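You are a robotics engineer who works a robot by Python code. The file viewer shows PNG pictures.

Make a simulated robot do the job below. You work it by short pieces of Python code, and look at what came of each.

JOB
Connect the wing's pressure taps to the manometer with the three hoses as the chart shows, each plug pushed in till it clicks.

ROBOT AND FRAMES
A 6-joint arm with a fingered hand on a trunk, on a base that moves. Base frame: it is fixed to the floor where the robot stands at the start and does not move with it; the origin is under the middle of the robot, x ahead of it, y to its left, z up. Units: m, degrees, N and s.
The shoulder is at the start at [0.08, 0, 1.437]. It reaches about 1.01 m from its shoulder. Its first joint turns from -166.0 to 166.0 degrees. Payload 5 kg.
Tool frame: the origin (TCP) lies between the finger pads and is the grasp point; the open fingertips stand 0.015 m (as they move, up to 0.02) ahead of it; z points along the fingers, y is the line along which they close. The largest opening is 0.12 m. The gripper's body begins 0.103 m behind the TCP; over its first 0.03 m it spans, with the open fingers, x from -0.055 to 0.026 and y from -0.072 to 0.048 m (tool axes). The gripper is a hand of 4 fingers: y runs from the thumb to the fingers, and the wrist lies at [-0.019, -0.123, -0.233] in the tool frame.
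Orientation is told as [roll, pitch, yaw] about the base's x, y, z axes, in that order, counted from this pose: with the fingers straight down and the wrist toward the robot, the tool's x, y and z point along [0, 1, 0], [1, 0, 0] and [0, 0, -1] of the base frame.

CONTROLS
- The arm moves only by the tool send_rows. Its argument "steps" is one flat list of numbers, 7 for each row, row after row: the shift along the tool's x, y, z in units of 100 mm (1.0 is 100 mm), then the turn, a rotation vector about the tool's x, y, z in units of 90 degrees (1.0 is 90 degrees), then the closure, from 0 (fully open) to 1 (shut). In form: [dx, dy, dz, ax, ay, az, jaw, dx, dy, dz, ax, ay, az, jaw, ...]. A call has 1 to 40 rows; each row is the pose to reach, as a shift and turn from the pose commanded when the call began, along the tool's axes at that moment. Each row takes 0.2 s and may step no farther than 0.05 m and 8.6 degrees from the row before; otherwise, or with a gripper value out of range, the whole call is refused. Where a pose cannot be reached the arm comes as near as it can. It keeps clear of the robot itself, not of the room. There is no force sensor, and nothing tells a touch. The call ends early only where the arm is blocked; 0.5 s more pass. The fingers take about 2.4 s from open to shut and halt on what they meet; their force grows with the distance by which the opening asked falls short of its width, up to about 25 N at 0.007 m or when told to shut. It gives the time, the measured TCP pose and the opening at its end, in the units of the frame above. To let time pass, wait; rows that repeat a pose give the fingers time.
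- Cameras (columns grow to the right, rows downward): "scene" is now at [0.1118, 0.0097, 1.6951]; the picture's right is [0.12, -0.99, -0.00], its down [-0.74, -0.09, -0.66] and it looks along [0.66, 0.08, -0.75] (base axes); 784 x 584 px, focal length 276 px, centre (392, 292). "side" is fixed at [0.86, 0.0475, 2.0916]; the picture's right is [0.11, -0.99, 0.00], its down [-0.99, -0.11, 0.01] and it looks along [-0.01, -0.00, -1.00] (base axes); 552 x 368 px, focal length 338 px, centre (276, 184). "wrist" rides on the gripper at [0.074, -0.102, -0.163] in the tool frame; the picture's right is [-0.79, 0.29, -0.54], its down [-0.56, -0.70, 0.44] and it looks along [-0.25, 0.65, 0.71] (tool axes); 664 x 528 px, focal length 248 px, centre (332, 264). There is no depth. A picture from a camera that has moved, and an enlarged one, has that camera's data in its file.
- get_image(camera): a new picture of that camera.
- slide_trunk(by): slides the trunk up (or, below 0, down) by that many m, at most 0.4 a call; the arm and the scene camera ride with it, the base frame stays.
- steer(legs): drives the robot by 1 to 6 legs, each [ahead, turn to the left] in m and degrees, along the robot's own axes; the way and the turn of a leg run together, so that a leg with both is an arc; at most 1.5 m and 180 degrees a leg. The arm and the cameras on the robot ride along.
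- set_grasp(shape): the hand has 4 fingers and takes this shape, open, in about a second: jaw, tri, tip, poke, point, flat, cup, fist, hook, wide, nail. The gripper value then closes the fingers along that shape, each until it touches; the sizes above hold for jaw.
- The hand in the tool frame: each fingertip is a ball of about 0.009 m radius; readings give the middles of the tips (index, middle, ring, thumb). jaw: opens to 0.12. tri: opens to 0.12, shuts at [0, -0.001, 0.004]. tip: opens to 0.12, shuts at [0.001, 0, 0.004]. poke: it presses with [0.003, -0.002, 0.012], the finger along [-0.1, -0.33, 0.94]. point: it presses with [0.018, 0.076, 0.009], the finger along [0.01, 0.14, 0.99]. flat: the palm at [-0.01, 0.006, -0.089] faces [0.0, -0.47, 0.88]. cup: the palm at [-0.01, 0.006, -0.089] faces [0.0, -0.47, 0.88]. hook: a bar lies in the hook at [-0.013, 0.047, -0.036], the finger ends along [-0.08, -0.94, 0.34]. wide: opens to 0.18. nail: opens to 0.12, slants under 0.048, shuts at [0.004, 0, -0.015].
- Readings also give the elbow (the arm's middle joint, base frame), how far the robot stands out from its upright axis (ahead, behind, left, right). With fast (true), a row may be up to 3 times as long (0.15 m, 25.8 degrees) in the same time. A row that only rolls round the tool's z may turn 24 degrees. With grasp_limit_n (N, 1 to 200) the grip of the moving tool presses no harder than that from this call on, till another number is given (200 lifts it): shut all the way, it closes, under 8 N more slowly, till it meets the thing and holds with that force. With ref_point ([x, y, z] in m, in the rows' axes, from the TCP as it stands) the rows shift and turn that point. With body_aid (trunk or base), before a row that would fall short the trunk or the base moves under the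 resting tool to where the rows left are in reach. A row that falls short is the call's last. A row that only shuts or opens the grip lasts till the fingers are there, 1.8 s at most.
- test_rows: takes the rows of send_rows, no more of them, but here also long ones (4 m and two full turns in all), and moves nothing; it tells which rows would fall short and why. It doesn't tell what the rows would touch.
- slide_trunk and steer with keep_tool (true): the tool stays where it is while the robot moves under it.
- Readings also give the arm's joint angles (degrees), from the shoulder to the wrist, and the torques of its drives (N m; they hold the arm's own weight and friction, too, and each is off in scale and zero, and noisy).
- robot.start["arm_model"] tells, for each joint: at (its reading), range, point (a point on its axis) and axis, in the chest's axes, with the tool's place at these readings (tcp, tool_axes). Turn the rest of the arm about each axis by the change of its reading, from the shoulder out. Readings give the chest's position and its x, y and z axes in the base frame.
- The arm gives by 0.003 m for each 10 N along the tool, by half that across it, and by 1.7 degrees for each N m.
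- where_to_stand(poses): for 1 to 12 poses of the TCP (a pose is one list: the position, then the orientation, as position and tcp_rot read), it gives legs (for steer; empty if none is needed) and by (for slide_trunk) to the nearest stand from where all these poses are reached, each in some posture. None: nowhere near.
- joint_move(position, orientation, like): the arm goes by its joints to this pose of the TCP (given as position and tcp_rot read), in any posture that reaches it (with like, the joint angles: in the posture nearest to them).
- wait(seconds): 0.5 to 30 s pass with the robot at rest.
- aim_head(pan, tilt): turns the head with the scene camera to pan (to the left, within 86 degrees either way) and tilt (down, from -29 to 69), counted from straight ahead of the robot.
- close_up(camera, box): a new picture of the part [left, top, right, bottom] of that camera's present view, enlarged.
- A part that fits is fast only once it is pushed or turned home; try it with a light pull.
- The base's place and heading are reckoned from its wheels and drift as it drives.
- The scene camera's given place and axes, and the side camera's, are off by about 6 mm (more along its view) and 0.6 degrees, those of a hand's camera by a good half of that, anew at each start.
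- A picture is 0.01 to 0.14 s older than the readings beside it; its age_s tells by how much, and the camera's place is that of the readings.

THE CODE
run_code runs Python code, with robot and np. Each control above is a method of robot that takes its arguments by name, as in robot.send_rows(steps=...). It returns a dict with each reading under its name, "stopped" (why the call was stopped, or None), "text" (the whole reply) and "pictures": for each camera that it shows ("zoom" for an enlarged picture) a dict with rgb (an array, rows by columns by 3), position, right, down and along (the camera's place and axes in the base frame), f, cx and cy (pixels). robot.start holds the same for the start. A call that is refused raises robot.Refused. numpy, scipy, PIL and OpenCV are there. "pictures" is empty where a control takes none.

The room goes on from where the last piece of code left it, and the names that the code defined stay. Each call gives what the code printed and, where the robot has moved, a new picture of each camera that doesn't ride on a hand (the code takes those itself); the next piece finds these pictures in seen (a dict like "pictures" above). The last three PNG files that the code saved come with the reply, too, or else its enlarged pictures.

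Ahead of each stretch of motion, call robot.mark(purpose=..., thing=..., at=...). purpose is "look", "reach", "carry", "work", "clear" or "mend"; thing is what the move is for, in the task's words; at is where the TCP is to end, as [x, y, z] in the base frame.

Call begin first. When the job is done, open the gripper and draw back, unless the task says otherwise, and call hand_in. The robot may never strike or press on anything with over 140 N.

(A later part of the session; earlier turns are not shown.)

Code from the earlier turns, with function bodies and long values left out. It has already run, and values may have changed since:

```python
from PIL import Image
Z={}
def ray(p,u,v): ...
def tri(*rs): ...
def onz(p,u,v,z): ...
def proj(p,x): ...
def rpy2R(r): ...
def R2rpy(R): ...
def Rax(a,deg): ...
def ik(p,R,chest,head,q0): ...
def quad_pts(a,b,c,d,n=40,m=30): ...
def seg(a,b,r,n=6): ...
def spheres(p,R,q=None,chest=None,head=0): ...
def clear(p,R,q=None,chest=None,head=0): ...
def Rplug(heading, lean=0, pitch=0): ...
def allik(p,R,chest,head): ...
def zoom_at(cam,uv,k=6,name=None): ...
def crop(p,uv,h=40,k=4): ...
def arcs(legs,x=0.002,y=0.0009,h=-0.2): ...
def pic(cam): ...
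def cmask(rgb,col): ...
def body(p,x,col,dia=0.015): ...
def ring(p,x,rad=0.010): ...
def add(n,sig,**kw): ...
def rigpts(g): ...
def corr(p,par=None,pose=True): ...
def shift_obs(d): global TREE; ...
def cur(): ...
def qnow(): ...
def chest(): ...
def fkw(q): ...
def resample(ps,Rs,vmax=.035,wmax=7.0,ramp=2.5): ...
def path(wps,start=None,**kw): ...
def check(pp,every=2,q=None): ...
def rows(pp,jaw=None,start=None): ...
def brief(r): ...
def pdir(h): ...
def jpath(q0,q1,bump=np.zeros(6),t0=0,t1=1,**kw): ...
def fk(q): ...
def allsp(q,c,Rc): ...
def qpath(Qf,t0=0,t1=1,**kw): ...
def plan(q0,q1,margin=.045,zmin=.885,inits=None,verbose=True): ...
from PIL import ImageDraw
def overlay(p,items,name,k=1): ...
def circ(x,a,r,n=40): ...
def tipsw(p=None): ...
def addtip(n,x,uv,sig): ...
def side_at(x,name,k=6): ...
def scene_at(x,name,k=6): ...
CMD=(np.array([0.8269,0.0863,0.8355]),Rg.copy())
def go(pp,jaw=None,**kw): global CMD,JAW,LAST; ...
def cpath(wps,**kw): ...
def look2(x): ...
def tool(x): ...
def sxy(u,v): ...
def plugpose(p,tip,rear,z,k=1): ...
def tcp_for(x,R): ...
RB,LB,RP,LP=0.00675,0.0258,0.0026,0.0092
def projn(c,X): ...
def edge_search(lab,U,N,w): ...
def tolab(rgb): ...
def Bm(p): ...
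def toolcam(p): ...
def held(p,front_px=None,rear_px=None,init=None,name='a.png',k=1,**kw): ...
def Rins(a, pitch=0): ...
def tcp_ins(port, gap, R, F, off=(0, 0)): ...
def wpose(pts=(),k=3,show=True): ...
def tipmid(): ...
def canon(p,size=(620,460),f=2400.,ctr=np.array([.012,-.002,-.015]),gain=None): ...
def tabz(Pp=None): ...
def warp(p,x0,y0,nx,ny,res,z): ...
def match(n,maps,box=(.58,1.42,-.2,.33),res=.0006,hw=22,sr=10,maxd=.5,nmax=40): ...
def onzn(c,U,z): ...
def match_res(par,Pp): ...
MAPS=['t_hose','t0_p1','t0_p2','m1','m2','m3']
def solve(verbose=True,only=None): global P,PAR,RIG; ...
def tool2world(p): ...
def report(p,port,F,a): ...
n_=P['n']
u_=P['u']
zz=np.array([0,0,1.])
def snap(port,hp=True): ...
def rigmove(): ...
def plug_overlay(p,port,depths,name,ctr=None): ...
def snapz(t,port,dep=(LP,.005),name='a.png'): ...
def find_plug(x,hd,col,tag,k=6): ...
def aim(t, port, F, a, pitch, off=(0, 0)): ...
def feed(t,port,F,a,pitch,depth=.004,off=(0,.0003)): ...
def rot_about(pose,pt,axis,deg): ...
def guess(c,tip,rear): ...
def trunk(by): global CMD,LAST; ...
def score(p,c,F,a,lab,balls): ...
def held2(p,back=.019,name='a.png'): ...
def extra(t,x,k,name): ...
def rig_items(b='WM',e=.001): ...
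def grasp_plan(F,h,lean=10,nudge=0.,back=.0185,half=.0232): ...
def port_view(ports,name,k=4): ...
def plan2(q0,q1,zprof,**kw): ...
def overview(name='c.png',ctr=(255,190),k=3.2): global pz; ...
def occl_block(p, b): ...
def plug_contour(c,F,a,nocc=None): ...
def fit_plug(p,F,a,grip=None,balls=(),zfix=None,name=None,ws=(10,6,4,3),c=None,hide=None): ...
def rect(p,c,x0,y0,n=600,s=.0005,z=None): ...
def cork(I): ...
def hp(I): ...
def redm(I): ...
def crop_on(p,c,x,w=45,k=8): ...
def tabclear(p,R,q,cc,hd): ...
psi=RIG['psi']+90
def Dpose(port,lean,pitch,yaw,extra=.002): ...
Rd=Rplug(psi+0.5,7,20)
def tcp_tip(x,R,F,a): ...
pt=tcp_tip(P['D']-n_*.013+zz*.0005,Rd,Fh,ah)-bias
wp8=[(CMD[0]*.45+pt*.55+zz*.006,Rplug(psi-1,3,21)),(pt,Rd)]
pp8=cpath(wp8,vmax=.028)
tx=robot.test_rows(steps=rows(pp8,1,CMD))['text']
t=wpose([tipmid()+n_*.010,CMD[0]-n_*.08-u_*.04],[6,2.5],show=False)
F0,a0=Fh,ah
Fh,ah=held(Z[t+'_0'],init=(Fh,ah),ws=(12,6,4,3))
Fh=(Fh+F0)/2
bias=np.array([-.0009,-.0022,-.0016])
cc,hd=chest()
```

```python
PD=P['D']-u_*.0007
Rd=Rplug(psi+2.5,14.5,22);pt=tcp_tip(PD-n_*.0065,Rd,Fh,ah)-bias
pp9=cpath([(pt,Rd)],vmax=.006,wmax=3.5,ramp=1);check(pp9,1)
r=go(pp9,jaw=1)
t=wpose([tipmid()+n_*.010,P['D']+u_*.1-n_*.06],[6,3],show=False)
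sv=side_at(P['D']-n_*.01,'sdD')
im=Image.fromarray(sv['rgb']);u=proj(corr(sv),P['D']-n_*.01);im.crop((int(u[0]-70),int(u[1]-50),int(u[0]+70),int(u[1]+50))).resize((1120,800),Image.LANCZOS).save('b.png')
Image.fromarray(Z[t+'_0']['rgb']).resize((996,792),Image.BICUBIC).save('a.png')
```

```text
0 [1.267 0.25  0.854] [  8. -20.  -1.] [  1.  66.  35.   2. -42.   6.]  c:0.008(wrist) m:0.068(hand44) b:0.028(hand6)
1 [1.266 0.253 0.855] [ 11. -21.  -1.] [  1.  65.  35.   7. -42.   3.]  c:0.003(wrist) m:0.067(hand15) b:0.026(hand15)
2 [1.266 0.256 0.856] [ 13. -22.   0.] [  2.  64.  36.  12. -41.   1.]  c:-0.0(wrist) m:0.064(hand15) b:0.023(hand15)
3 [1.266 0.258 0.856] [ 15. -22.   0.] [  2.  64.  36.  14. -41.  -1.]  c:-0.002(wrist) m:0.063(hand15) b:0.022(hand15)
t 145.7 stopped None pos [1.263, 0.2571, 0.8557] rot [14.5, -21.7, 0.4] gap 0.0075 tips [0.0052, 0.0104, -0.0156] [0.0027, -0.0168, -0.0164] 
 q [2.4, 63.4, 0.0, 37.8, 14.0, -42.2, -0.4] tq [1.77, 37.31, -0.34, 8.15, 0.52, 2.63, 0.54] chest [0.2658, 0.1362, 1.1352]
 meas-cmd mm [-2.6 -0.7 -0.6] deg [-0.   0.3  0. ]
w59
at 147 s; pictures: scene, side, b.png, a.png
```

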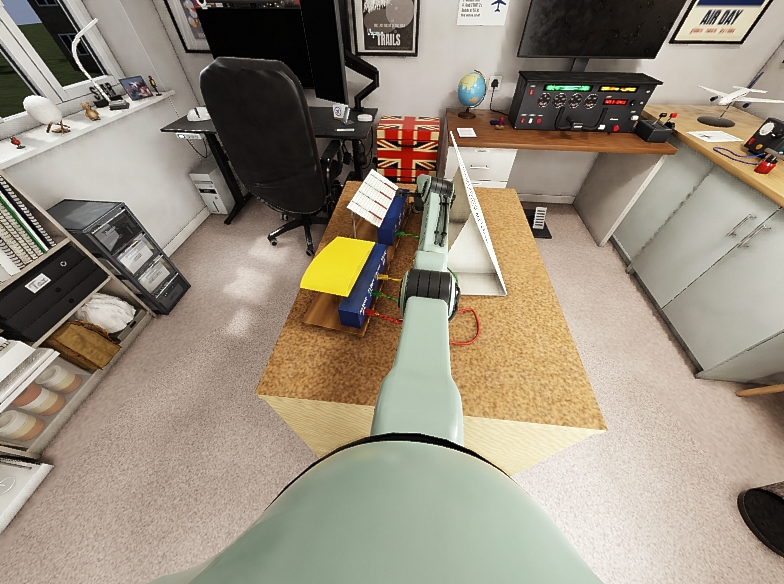

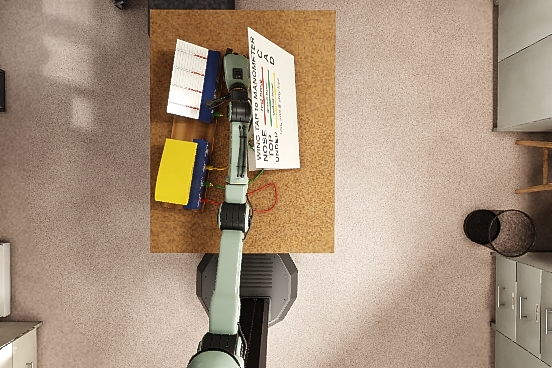

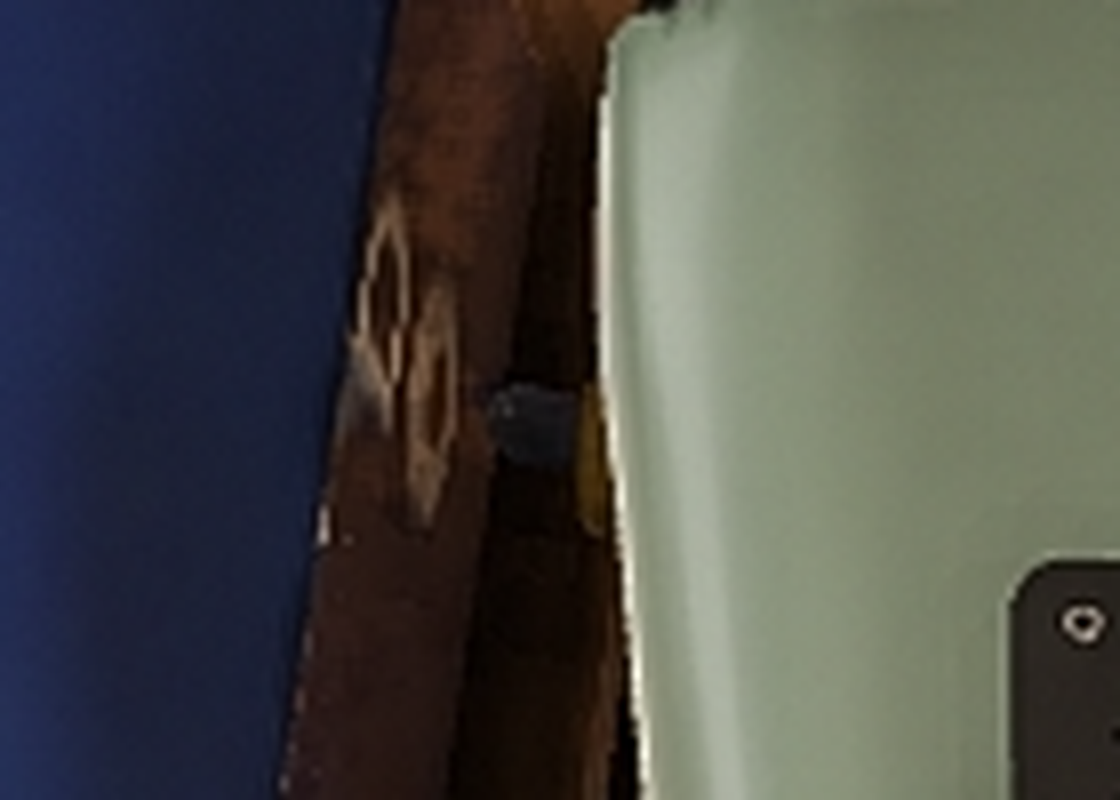

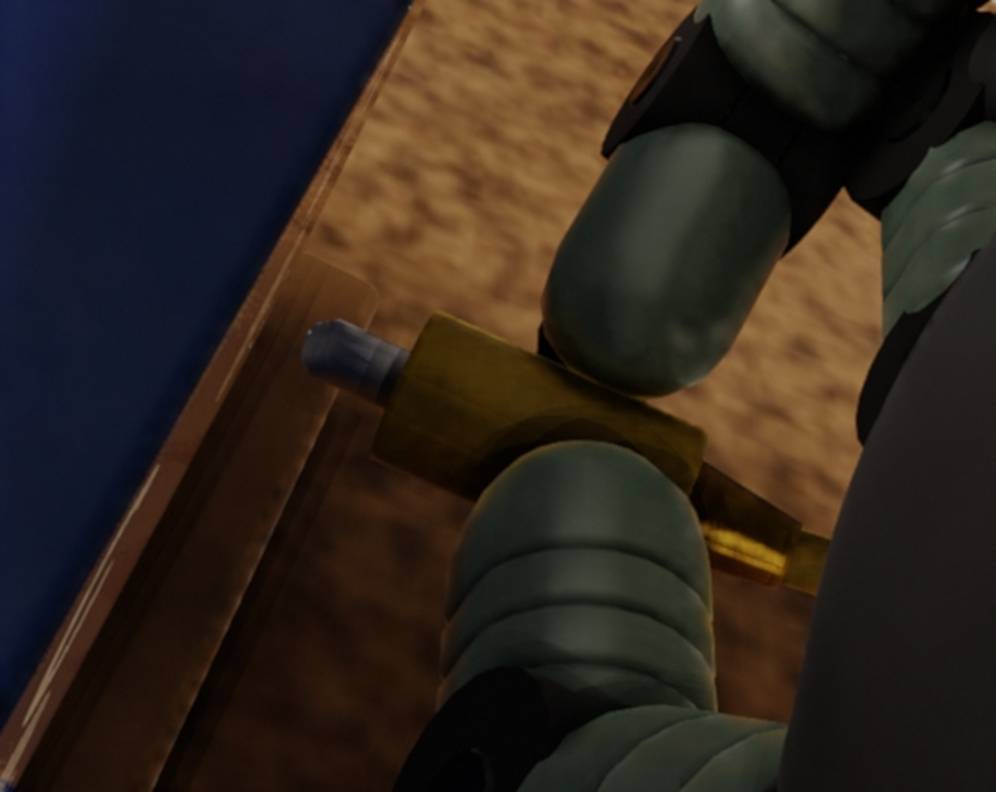

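```python
try:
    match(t,MAPS);match(t+'_1',MAPS);solve(only=['pose_'+t])
except Exception as e: print('ERR',e)
Fh,ah=held(Z[t+'_0'],init=(Fh,ah),ws=(15,8,4,3),name='c.png');d,aw=report(Z[t],'D',Fh,ah)
p=Z[t+'_0'];c=corr(p);pos,R=tool2world(p)
def circ(x,r): return [x+r*(u_*np.cos(k)+zz*np.sin(k)) for k in np.linspace(0,2*np.pi,25)]
def gam(rgb,g=.55): return (255*(rgb/255.)**g).astype('u1')
u0=proj(c,P['D']);K=6;box=(int(u0[0]-60),int(u0[1]-70),int(u0[0]+130),int(u0[1]+70))
im=Image.fromarray(gam(p['rgb'])).crop(box).resize((190*K,140*K),Image.BICUBIC);dr=ImageDraw.Draw(im)
def dots(dr,c,X,box,K,col):
    for x in X:
        u=(proj(c,x)-box[:2])*K;dr.ellipse([u[0]-2,u[1]-2,u[0]+2,u[1]+2],fill=col)
dots(dr,c,circ(P['D'],.0095),box,K,'cyan');dots(dr,c,[P['D']-n_*k for k in np.arange(0,.02,.002)],box,K,'lime');im.save('a.png');print(box)
cs=corr(sv);u=proj(cs,P['D']-n_*.005);K2=16;box2=(int(u[0]-30),int(u[1]-24),int(u[0]+30),int(u[1]+24))
im=Image.fromarray(gam(sv['rgb'])).crop(box2).resize((60*K2,48*K2),Image.BICUBIC);dr=ImageDraw.Draw(im)
dots(dr,cs,circ(P['D'],.0095),box2,K2,'cyan');dots(dr,cs,[P['D']-n_*k for k in np.arange(0,.02,.002)],box2,K2,'lime')
X,U,N,Kk=plug_contour(cs,pos+R@Fh,R@ah);dots(dr,cs,X,box2,K2,'magenta');im.save('b.png');print(box2)
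```

```text
w59 7 ncc 0.95 mean [0.91 0.64] sd [0.04 0.06]
w59_1 no matches
F [ 0.0191 -0.0007 -0.0042] axis [0.9229 0.0714 0.3784] lean 22.3 yaw 4.1 rms 0.44 44 mid [ 0.004  -0.0022 -0.016 ] grip behind front 0.0186 off [ 0.002  -0.0001 -0.0048]
D pin tip: along row -2.6 up 0.9 gap 4.7 mm; axis yaw -4.2 pitch -5.8  tool-cmd [-1.6 -0.7 -1. ]
(115, 133, 305, 273)
(238, 158, 298, 206)
at 147 s; pictures: c.png, a.png, b.png
```

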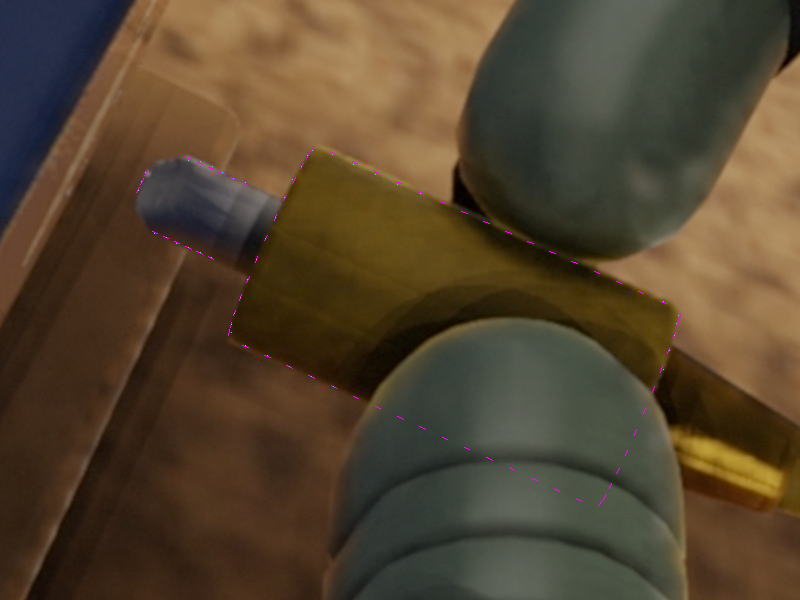

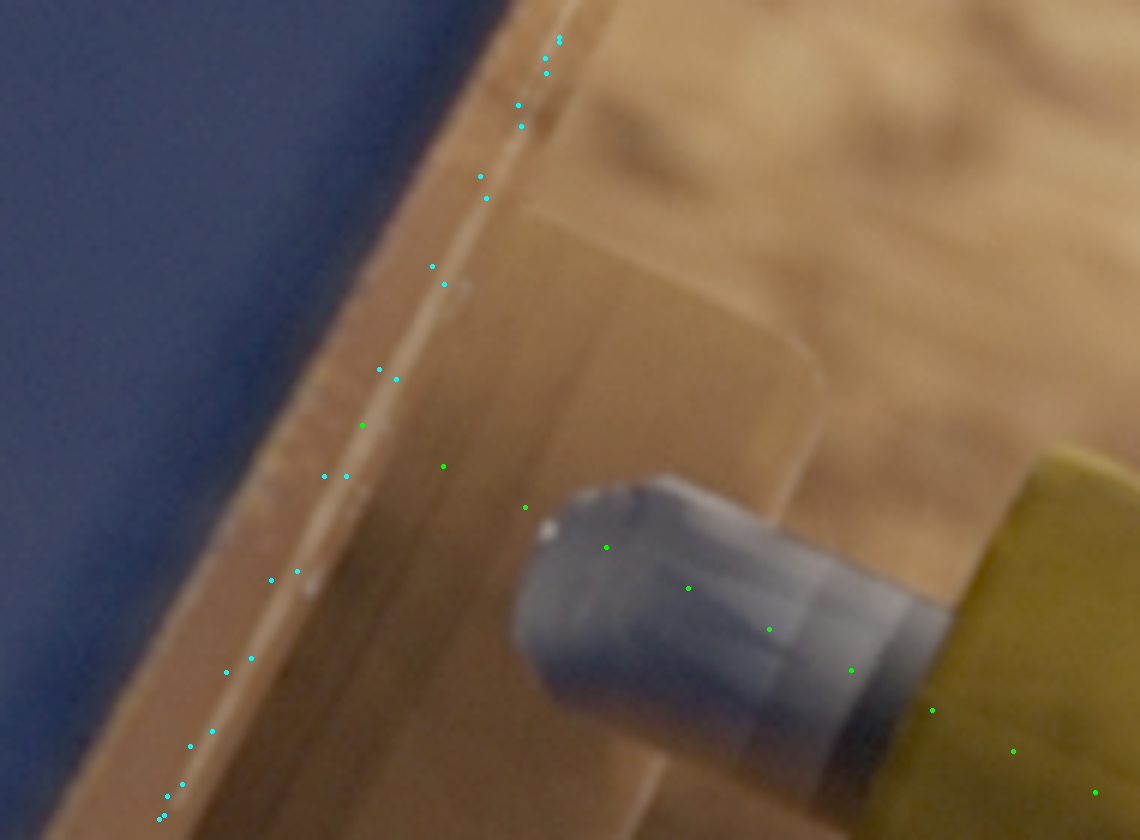

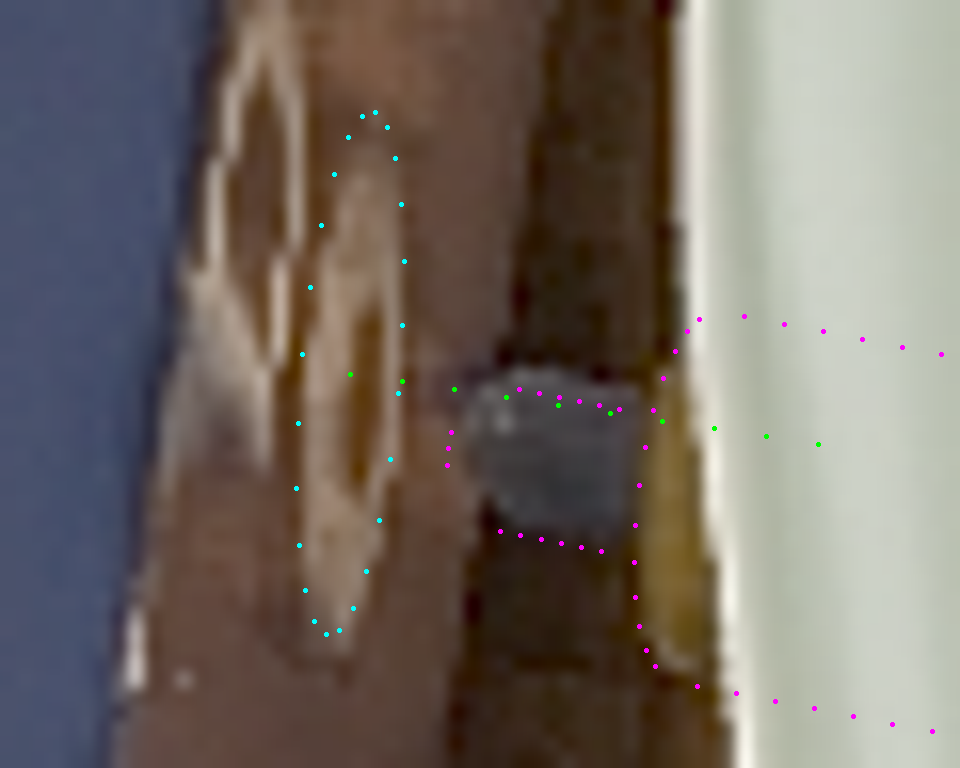

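```python
b0=CMD;cor=u_*.0007+zz*.0005
pp=[(b0[0]+cor+n_*.002,b0[1]),(b0[0]+cor+n_*.0055,b0[1]),(b0[0]+cor+n_*.009+(u_*.0004-zz*.0005),b0[1])]
robot.mark(purpose='work',thing='yellow plug into D',at=[float(x) for x in pp[-1][0]+n_*.005])
r=go(pp,jaw=1)
def look_D(port='D'):
    global t,sv
    t=wpose([tipmid()+n_*.010,P[port]+u_*.1-n_*.06],[6,3],show=False)
    sv=side_at(P[port]-n_*.01,'sdD')
    try: match(t,MAPS);solve(only=['pose_'+t])
    except Exception as e: print('ERR',e)
    cs=corr(sv);u=proj(cs,P[port]-n_*.008);K2=12;box2=(int(u[0]-40),int(u[1]-30),int(u[0]+40),int(u[1]+30))
    im=Image.fromarray(gam(sv['rgb'])).crop(box2).resize((80*K2,60*K2),Image.BICUBIC);dr=ImageDraw.Draw(im)
    dots(dr,cs,[P[port]-u_*.001-n_*k for k in np.arange(0,.03,.002)],box2,K2,'lime');im.save('b.png')
    p=dict(Z[t+'_0']);p['rgb']=gam(p['rgb'],.7);plug_overlay(p,port,(LP,.005),'a.png')
look_D()
Fh,ah=held(Z[t+'_0'],init=(Fh,ah),ws=(15,8,4,3),name='c.png',hide=occl_block(Z[t+'_0'],'M'));d,aw=report(Z[t],'D',Fh,ah)
```

```text
t 148.6 stopped None pos [1.2653, 0.2661, 0.8559] rot [14.6, -21.7, 0.4] gap 0.0072 tips [0.0052, 0.0104, -0.0156] [0.0027, -0.0168, -0.0164] 
 q [1.7, 64.1, 0.0, 36.3, 13.4, -41.4, 0.3] tq [-3.88, 37.5, -0.8, 8.24, 1.01, 2.75, 0.77] chest [0.2656, 0.1358, 1.1352]
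 meas-cmd mm [-1.7 -0.6 -0.4] deg [0.09 0.3  0.04]
w60
w60 9 ncc 0.93 mean [0.77 0.61] sd [0.17 0.85]
Traceback (most recent call last):
  File "code131", line 15, in <module>
    look_D()
    ~~~~~~^^
  File "code131", line 14, in look_D
    p=dict(Z[t+'_0']);p['rgb']=gam(p['rgb'],.7);plug_overlay(p,port,(LP,.005),'a.png')
                                                ~~~~~~~~~~~~^^^^^^^^^^^^^^^^^^^^^^^^^^
  File "code52", line 12, in plug_overlay
    d.line([tuple(x) for x in projn(c,circ(F-P['n']*LB,P['n'],RB-.0002))*k],fill=col)
                                      ~~~~^^^^^^^^^^^^^^^^^^^^^^^^^^^^^
TypeError: circ() takes 2 positional arguments but 3 were given
at 149 s; pictures: scene, side, b.png
```

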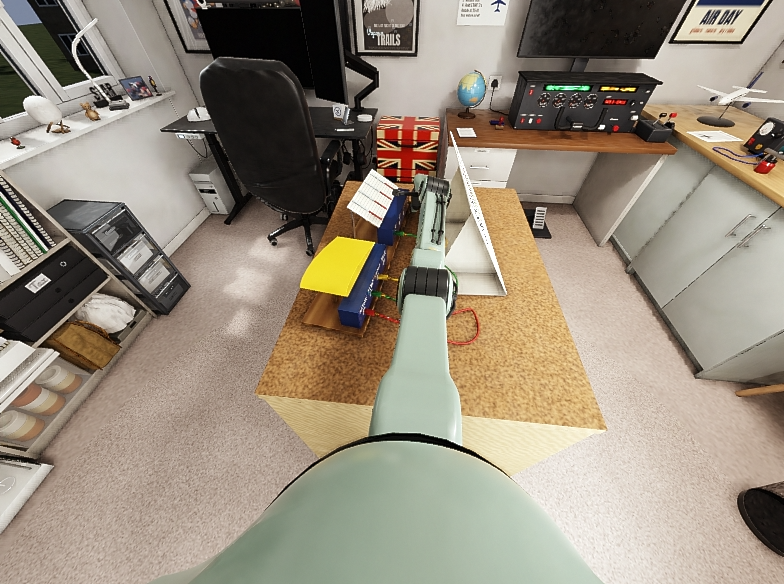

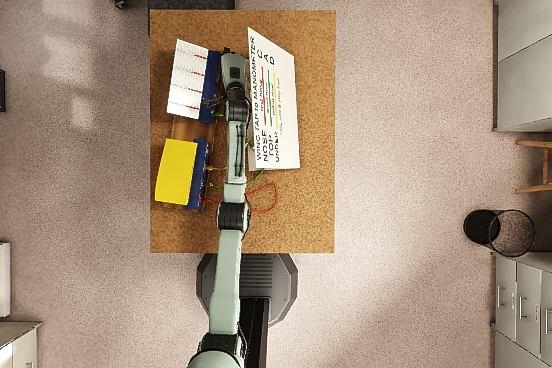

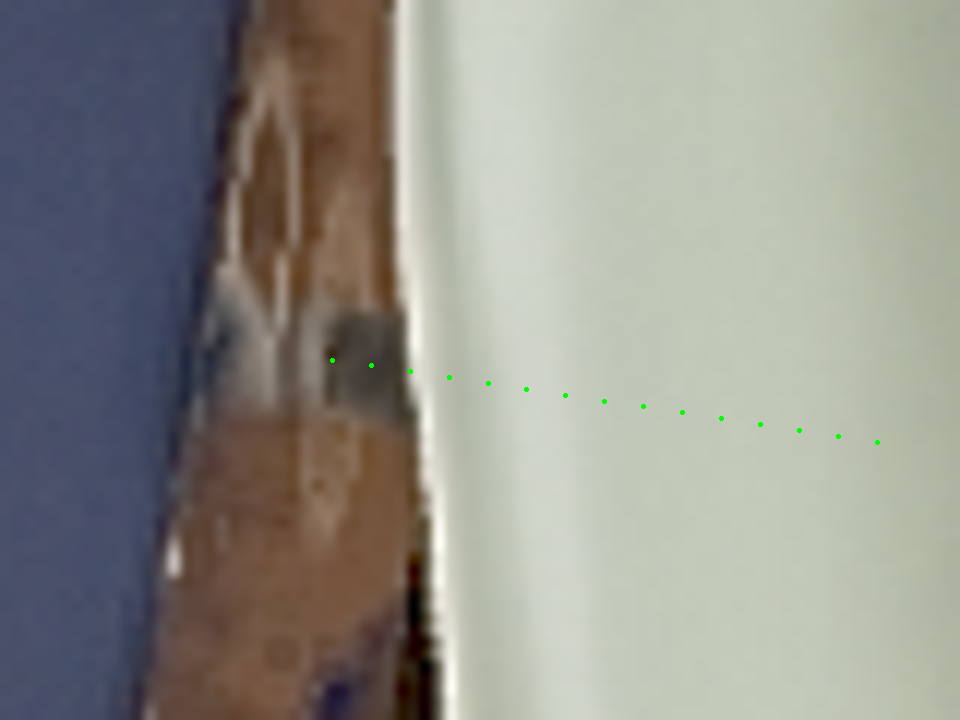

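```python
def circ(x,ax,r=None):
    if r is None: ax,r=n_,ax
    e1=np.cross(ax,zz);e1/=np.linalg.norm(e1);e2=np.cross(e1,ax)
    return np.array([x+r*(e1*np.cos(k)+e2*np.sin(k)) for k in np.linspace(0,2*np.pi,49)])
p=dict(Z[t+'_0']);p['rgb']=gam(p['rgb'],.7);plug_overlay(p,'D',(LP,.005),'a.png')
Fh,ah=held(Z[t+'_0'],init=(Fh,ah),ws=(15,8,4,3),name='c.png',hide=occl_block(Z[t+'_0'],'M'));d,aw=report(Z[t],'D',Fh,ah)
```

```text
F [ 0.0168 -0.0011 -0.0049] axis [0.9216 0.0525 0.3845] lean 22.6 yaw 3.0 rms 0.43 33 mid [ 0.004  -0.0022 -0.016 ] grip behind front 0.0162 off [ 0.0021 -0.0003 -0.0049]
D pin tip: along row -2.4 up 2.4 gap -2.2 mm; axis yaw -3.3 pitch -6.4  tool-cmd [-2.1 -0.4  0.5]
at 149 s; pictures: a.png, c.png
```

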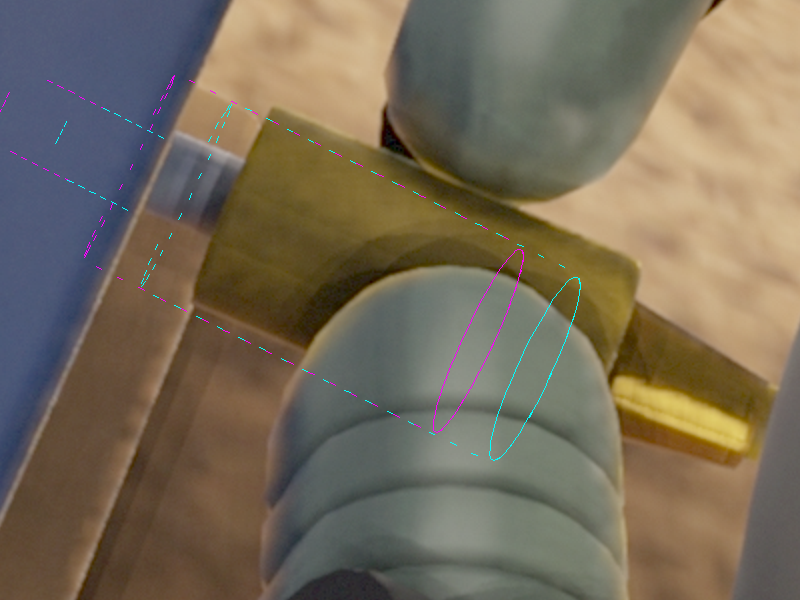

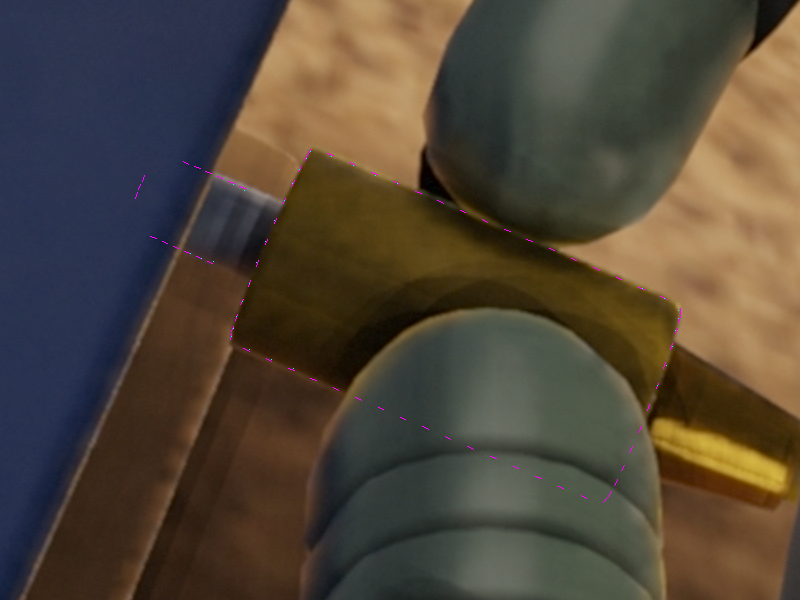

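```python
base=CMD;pv=P['D']-u_*.001+np.array([.002,.0005,.0003])
pp=[]
for d_,pt_ in ((.0003,2.5),(.003,4.5),(.0075,5),(.012,5),(.016,5)):
    p_,R_=rot_about(base,pv,u_,pt_)
    pp.append((p_+n_*d_,R_))
print([R2rpy(x[1]).round(1) for x in pp],np.degrees(np.arcsin((pp[-1][1]@ah)[2])))
check(pp,1)
tx=robot.test_rows(steps=rows(pp,1,CMD))['text'];print(tx)
```

```text
[array([ 17.2, -22.1,  -0.6]), array([ 19.4, -22.1,  -1.4]), array([ 19.9, -22.1,  -1.6]), array([ 19.9, -22.1,  -1.6]), array([ 19.9, -22.1,  -1.6])] -1.4107355390395424
0 [1.267 0.267 0.855] [ 17. -22.  -1.] [  2.  65.  34.  17. -39.  -1.]  c:0.003(wrist) m:0.055(hand15) b:0.014(hand15)
1 [1.267 0.27  0.855] [ 19. -22.  -1.] [  2.  65.  34.  19. -39.  -1.]  c:0.004(wrist) m:0.054(hand15) b:0.013(hand15)
2 [1.267 0.275 0.854] [ 20. -22.  -2.] [  2.  65.  33.  19. -38.  -1.]  c:0.007(wrist) m:0.05(hand15) b:0.008(hand15)
3 [1.267 0.279 0.854] [ 20. -22.  -2.] [  2.  65.  33.  19. -38.  -0.]  c:0.011(wrist) m:0.045(hand15) b:0.004(hand15)
4 [1.268 0.283 0.854] [ 20. -22.  -2.] [  1.  65.  33.  18. -38.   0.]  c:0.014(wrist) m:0.042(hand15) b:0.001(hand15)
every row is in reach
fingertips at the last pose, as now bent (base frame): [[1.27, 0.283, 0.872], [1.239, 0.25, 0.909], [1.237, 0.226, 0.909], [1.245, 0.281, 0.863]]
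at 149 s; pictures: scene, side
```

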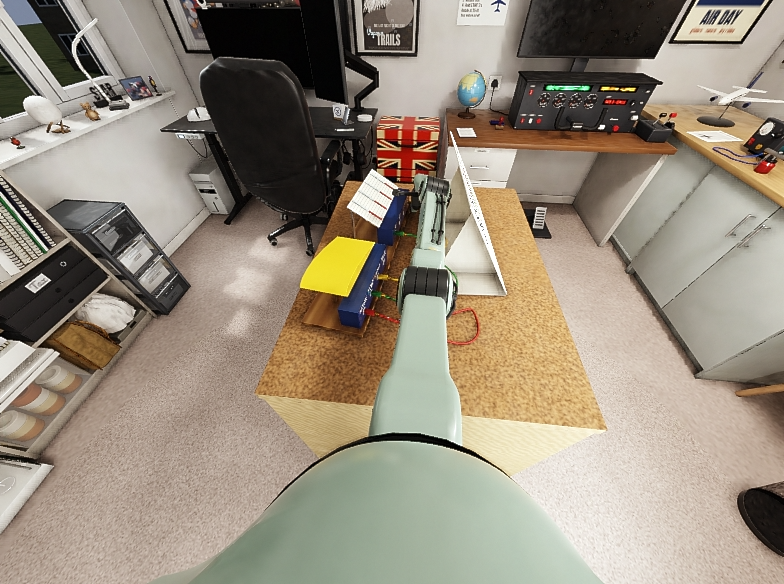

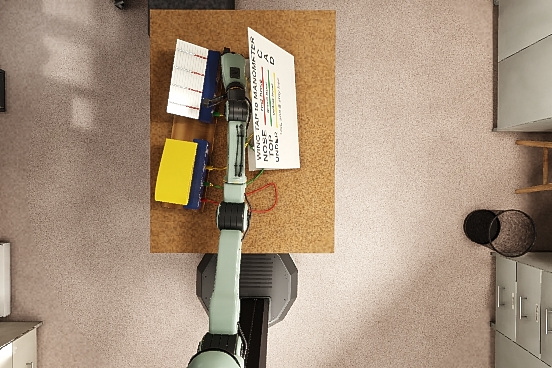

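```python
robot.mark(purpose='work',thing='yellow plug into D',at=[float(x) for x in pp[-1][0]])
r=go(pp,jaw=1,grasp_limit_n=25)
look_D()
Image.fromarray(gam(Z[t+'_0']['rgb'],.7)).resize((996,792),Image.BICUBIC).save('c.png')
```

```text
t 150.5 stopped None pos [1.2666, 0.2776, 0.8527] rot [20.1, -22.0, -1.7] gap 0.0048 tips [0.0049, 0.0109, -0.0144] [0.0016, -0.0143, -0.0165] 
 q [1.8, 63.9, 0.0, 34.9, 18.4, -38.9, 0.3] tq [-12.04, 39.08, -0.72, 9.11, 2.79, 2.41, 0.96] chest [0.2675, 0.134, 1.1337]
 meas-cmd mm [-1.  -5.7 -1.7] deg [0.19 0.12 0.01]
w61
w61 5 ncc 0.94 mean [ 0.83 -0.18] sd [0.04 0.7 ]
at 150 s; pictures: scene, side, b.png, a.png, c.png
```

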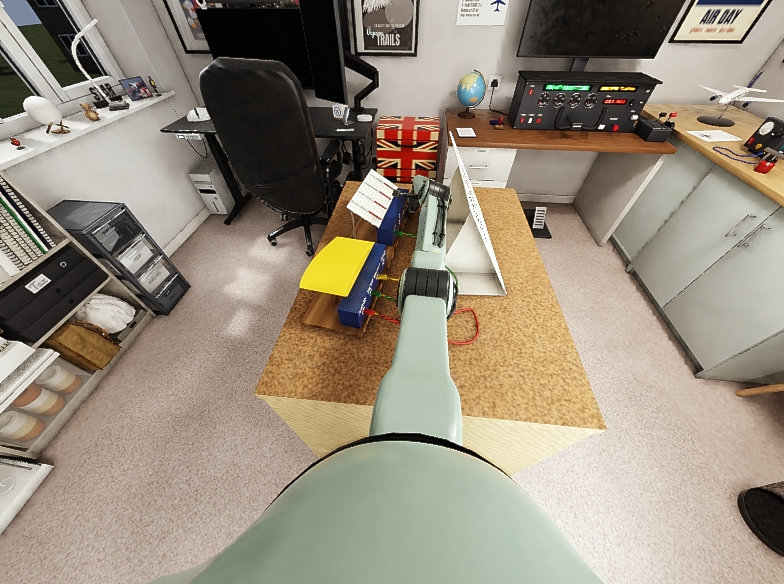

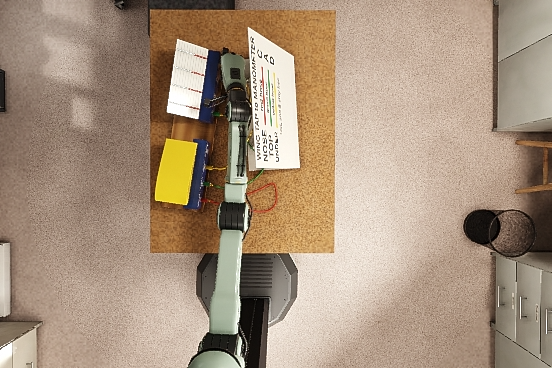

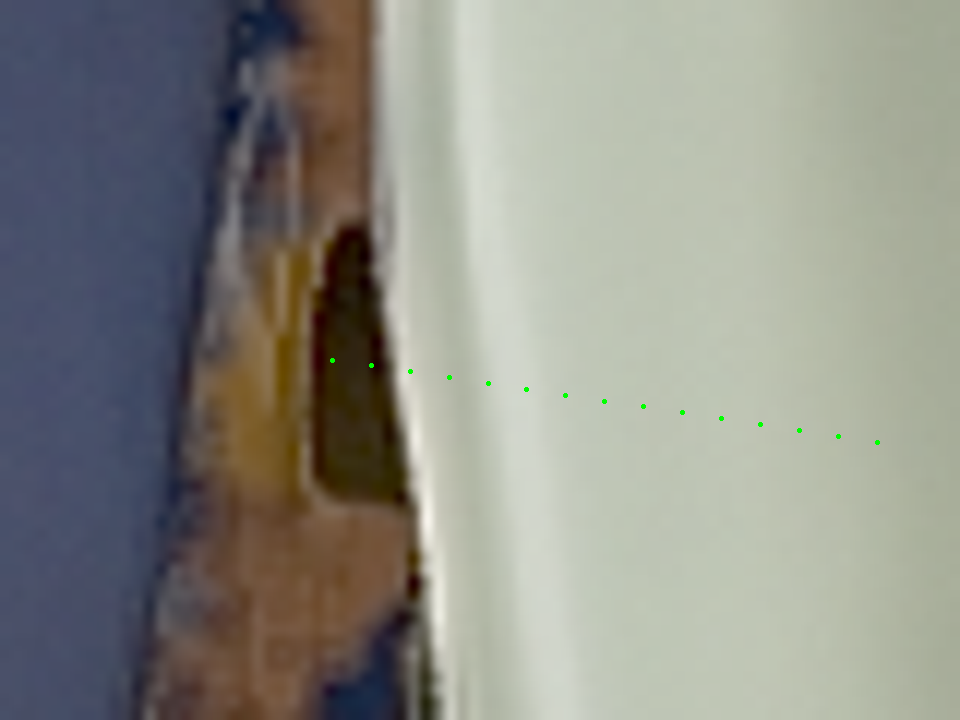

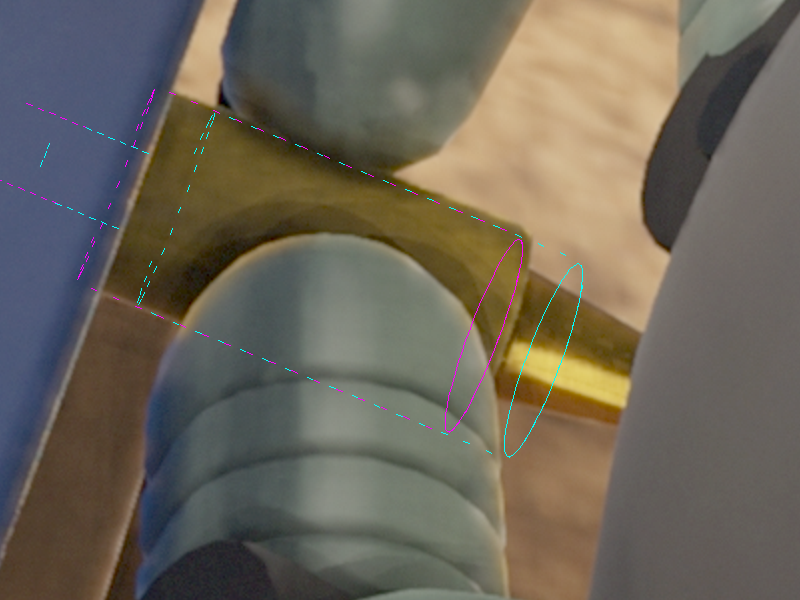

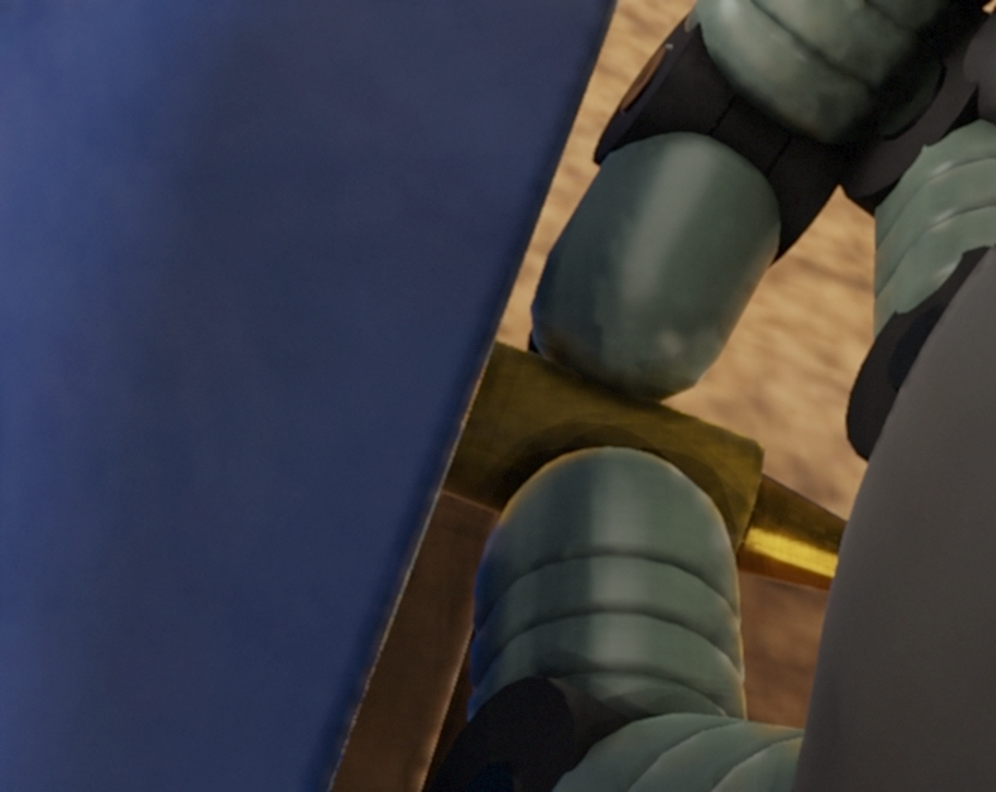

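```python
b0=CMD
pp=[(b0[0]-n_*d_,b0[1]) for d_ in (.005,.0095)]
robot.mark(purpose='work',thing='light pull on the yellow plug in D',at=[float(x) for x in pp[-1][0]])
r=go(pp,jaw=1,grasp_limit_n=12)
look_D()
```

```text
t 151.3 stopped None pos [1.2653, 0.2751, 0.8536] rot [20.1, -21.9, -1.5] gap 0.0046 tips [0.0069, 0.0105, -0.0143] [0.003, -0.0157, -0.0162] 
 q [2.3, 63.8, 0.0, 35.1, 19.1, -39.2, -0.4] tq [1.19, 37.89, -1.05, 8.95, 0.67, 2.68, 0.6] chest [0.2676, 0.1352, 1.1344]
 meas-cmd mm [-2.   1.3 -0.8] deg [0.2  0.22 0.21]
w62
w62 6 ncc 0.92 mean [ 1.36 -0.28] sd [0.09 0.1 ]
at 151 s; pictures: scene, side, b.png, a.png
```

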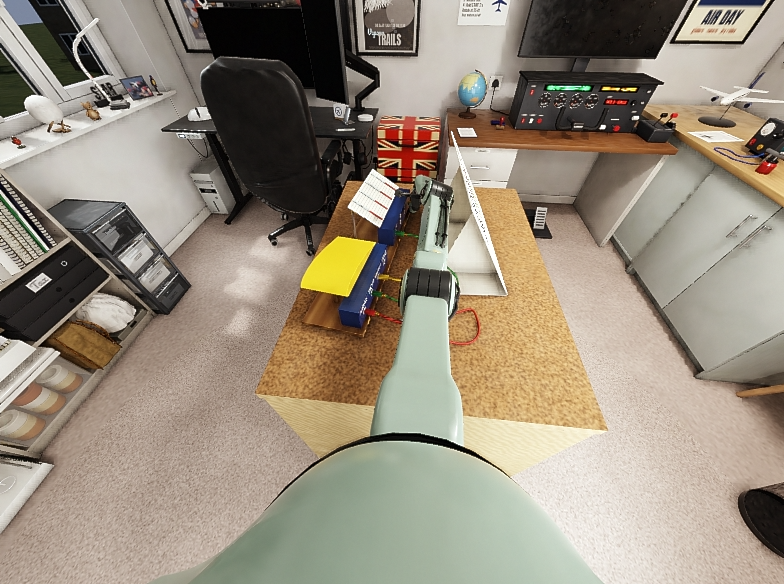

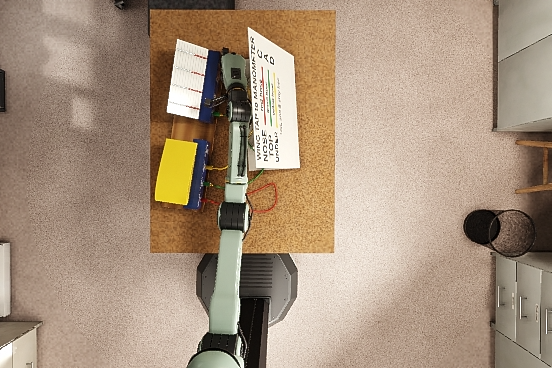

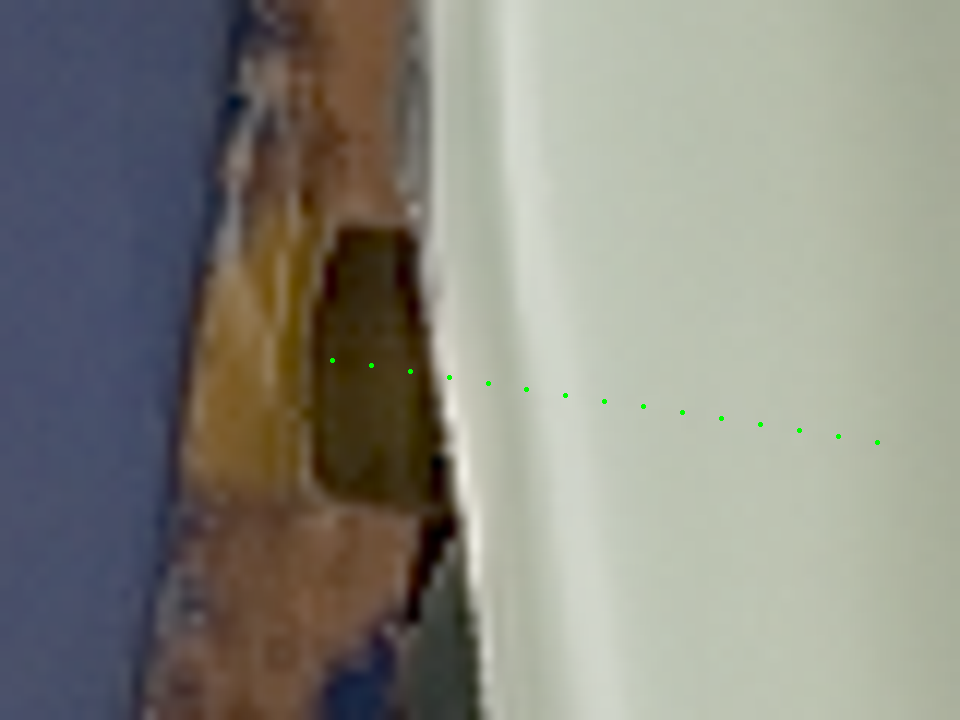

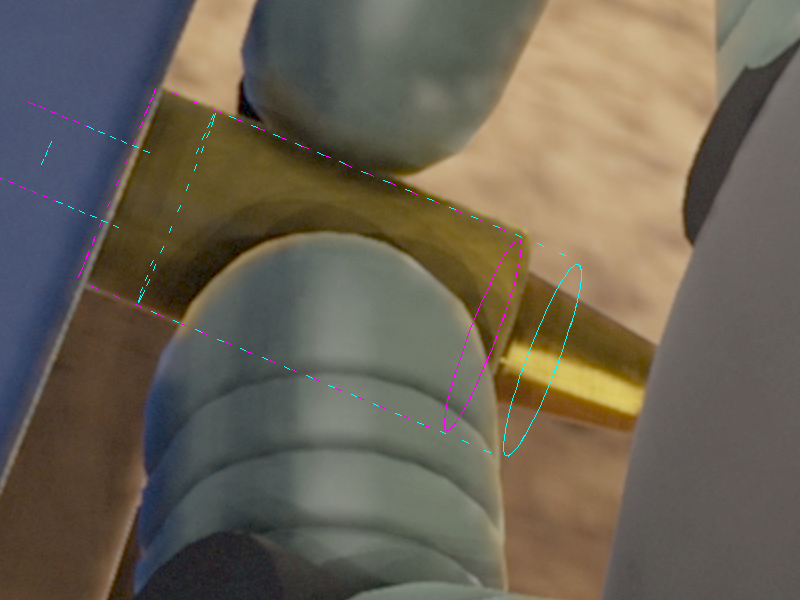

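```python
def plug_poses(ports,name):
    out=Image.new('RGB',(1400,490*((len(ports)+1)//2)))
    for i,q in enumerate(ports):
        p_=side_at(P[q]-n_*.016,'pv');c_=corr(p_)
        out.paste(crop_on(p_,c_,P[q]-n_*.016,50,7),((i%2)*700,(i//2)*490))
        try:
            F,a,rms,n=fit_plug(p_,P[q],n_,zfix=P[q][2],ws=(5,3,2,2));print(q,'du %.1f dn %.1f yaw %.1f rms %.2f'%((F-P[q])@u_*1e3,(F-P[q])@n_*1e3,np.degrees(np.arcsin(-a@u_)),rms))
        except Exception as e: print(q,e)
    out.save(name)
plug_poses(['NOSE','TOP','UNDER','A'],'b.png')
overview('c.png')
```

```text
NOSE du 0.2 dn -1.5 yaw -1.1 rms 0.50
TOP du -0.5 dn -1.0 yaw 0.9 rms 0.37
UNDER du 0.8 dn -1.4 yaw 0.6 rms 0.52
A du -0.9 dn -1.4 yaw -2.8 rms 0.45
at 151 s; pictures: b.png, c.png
```

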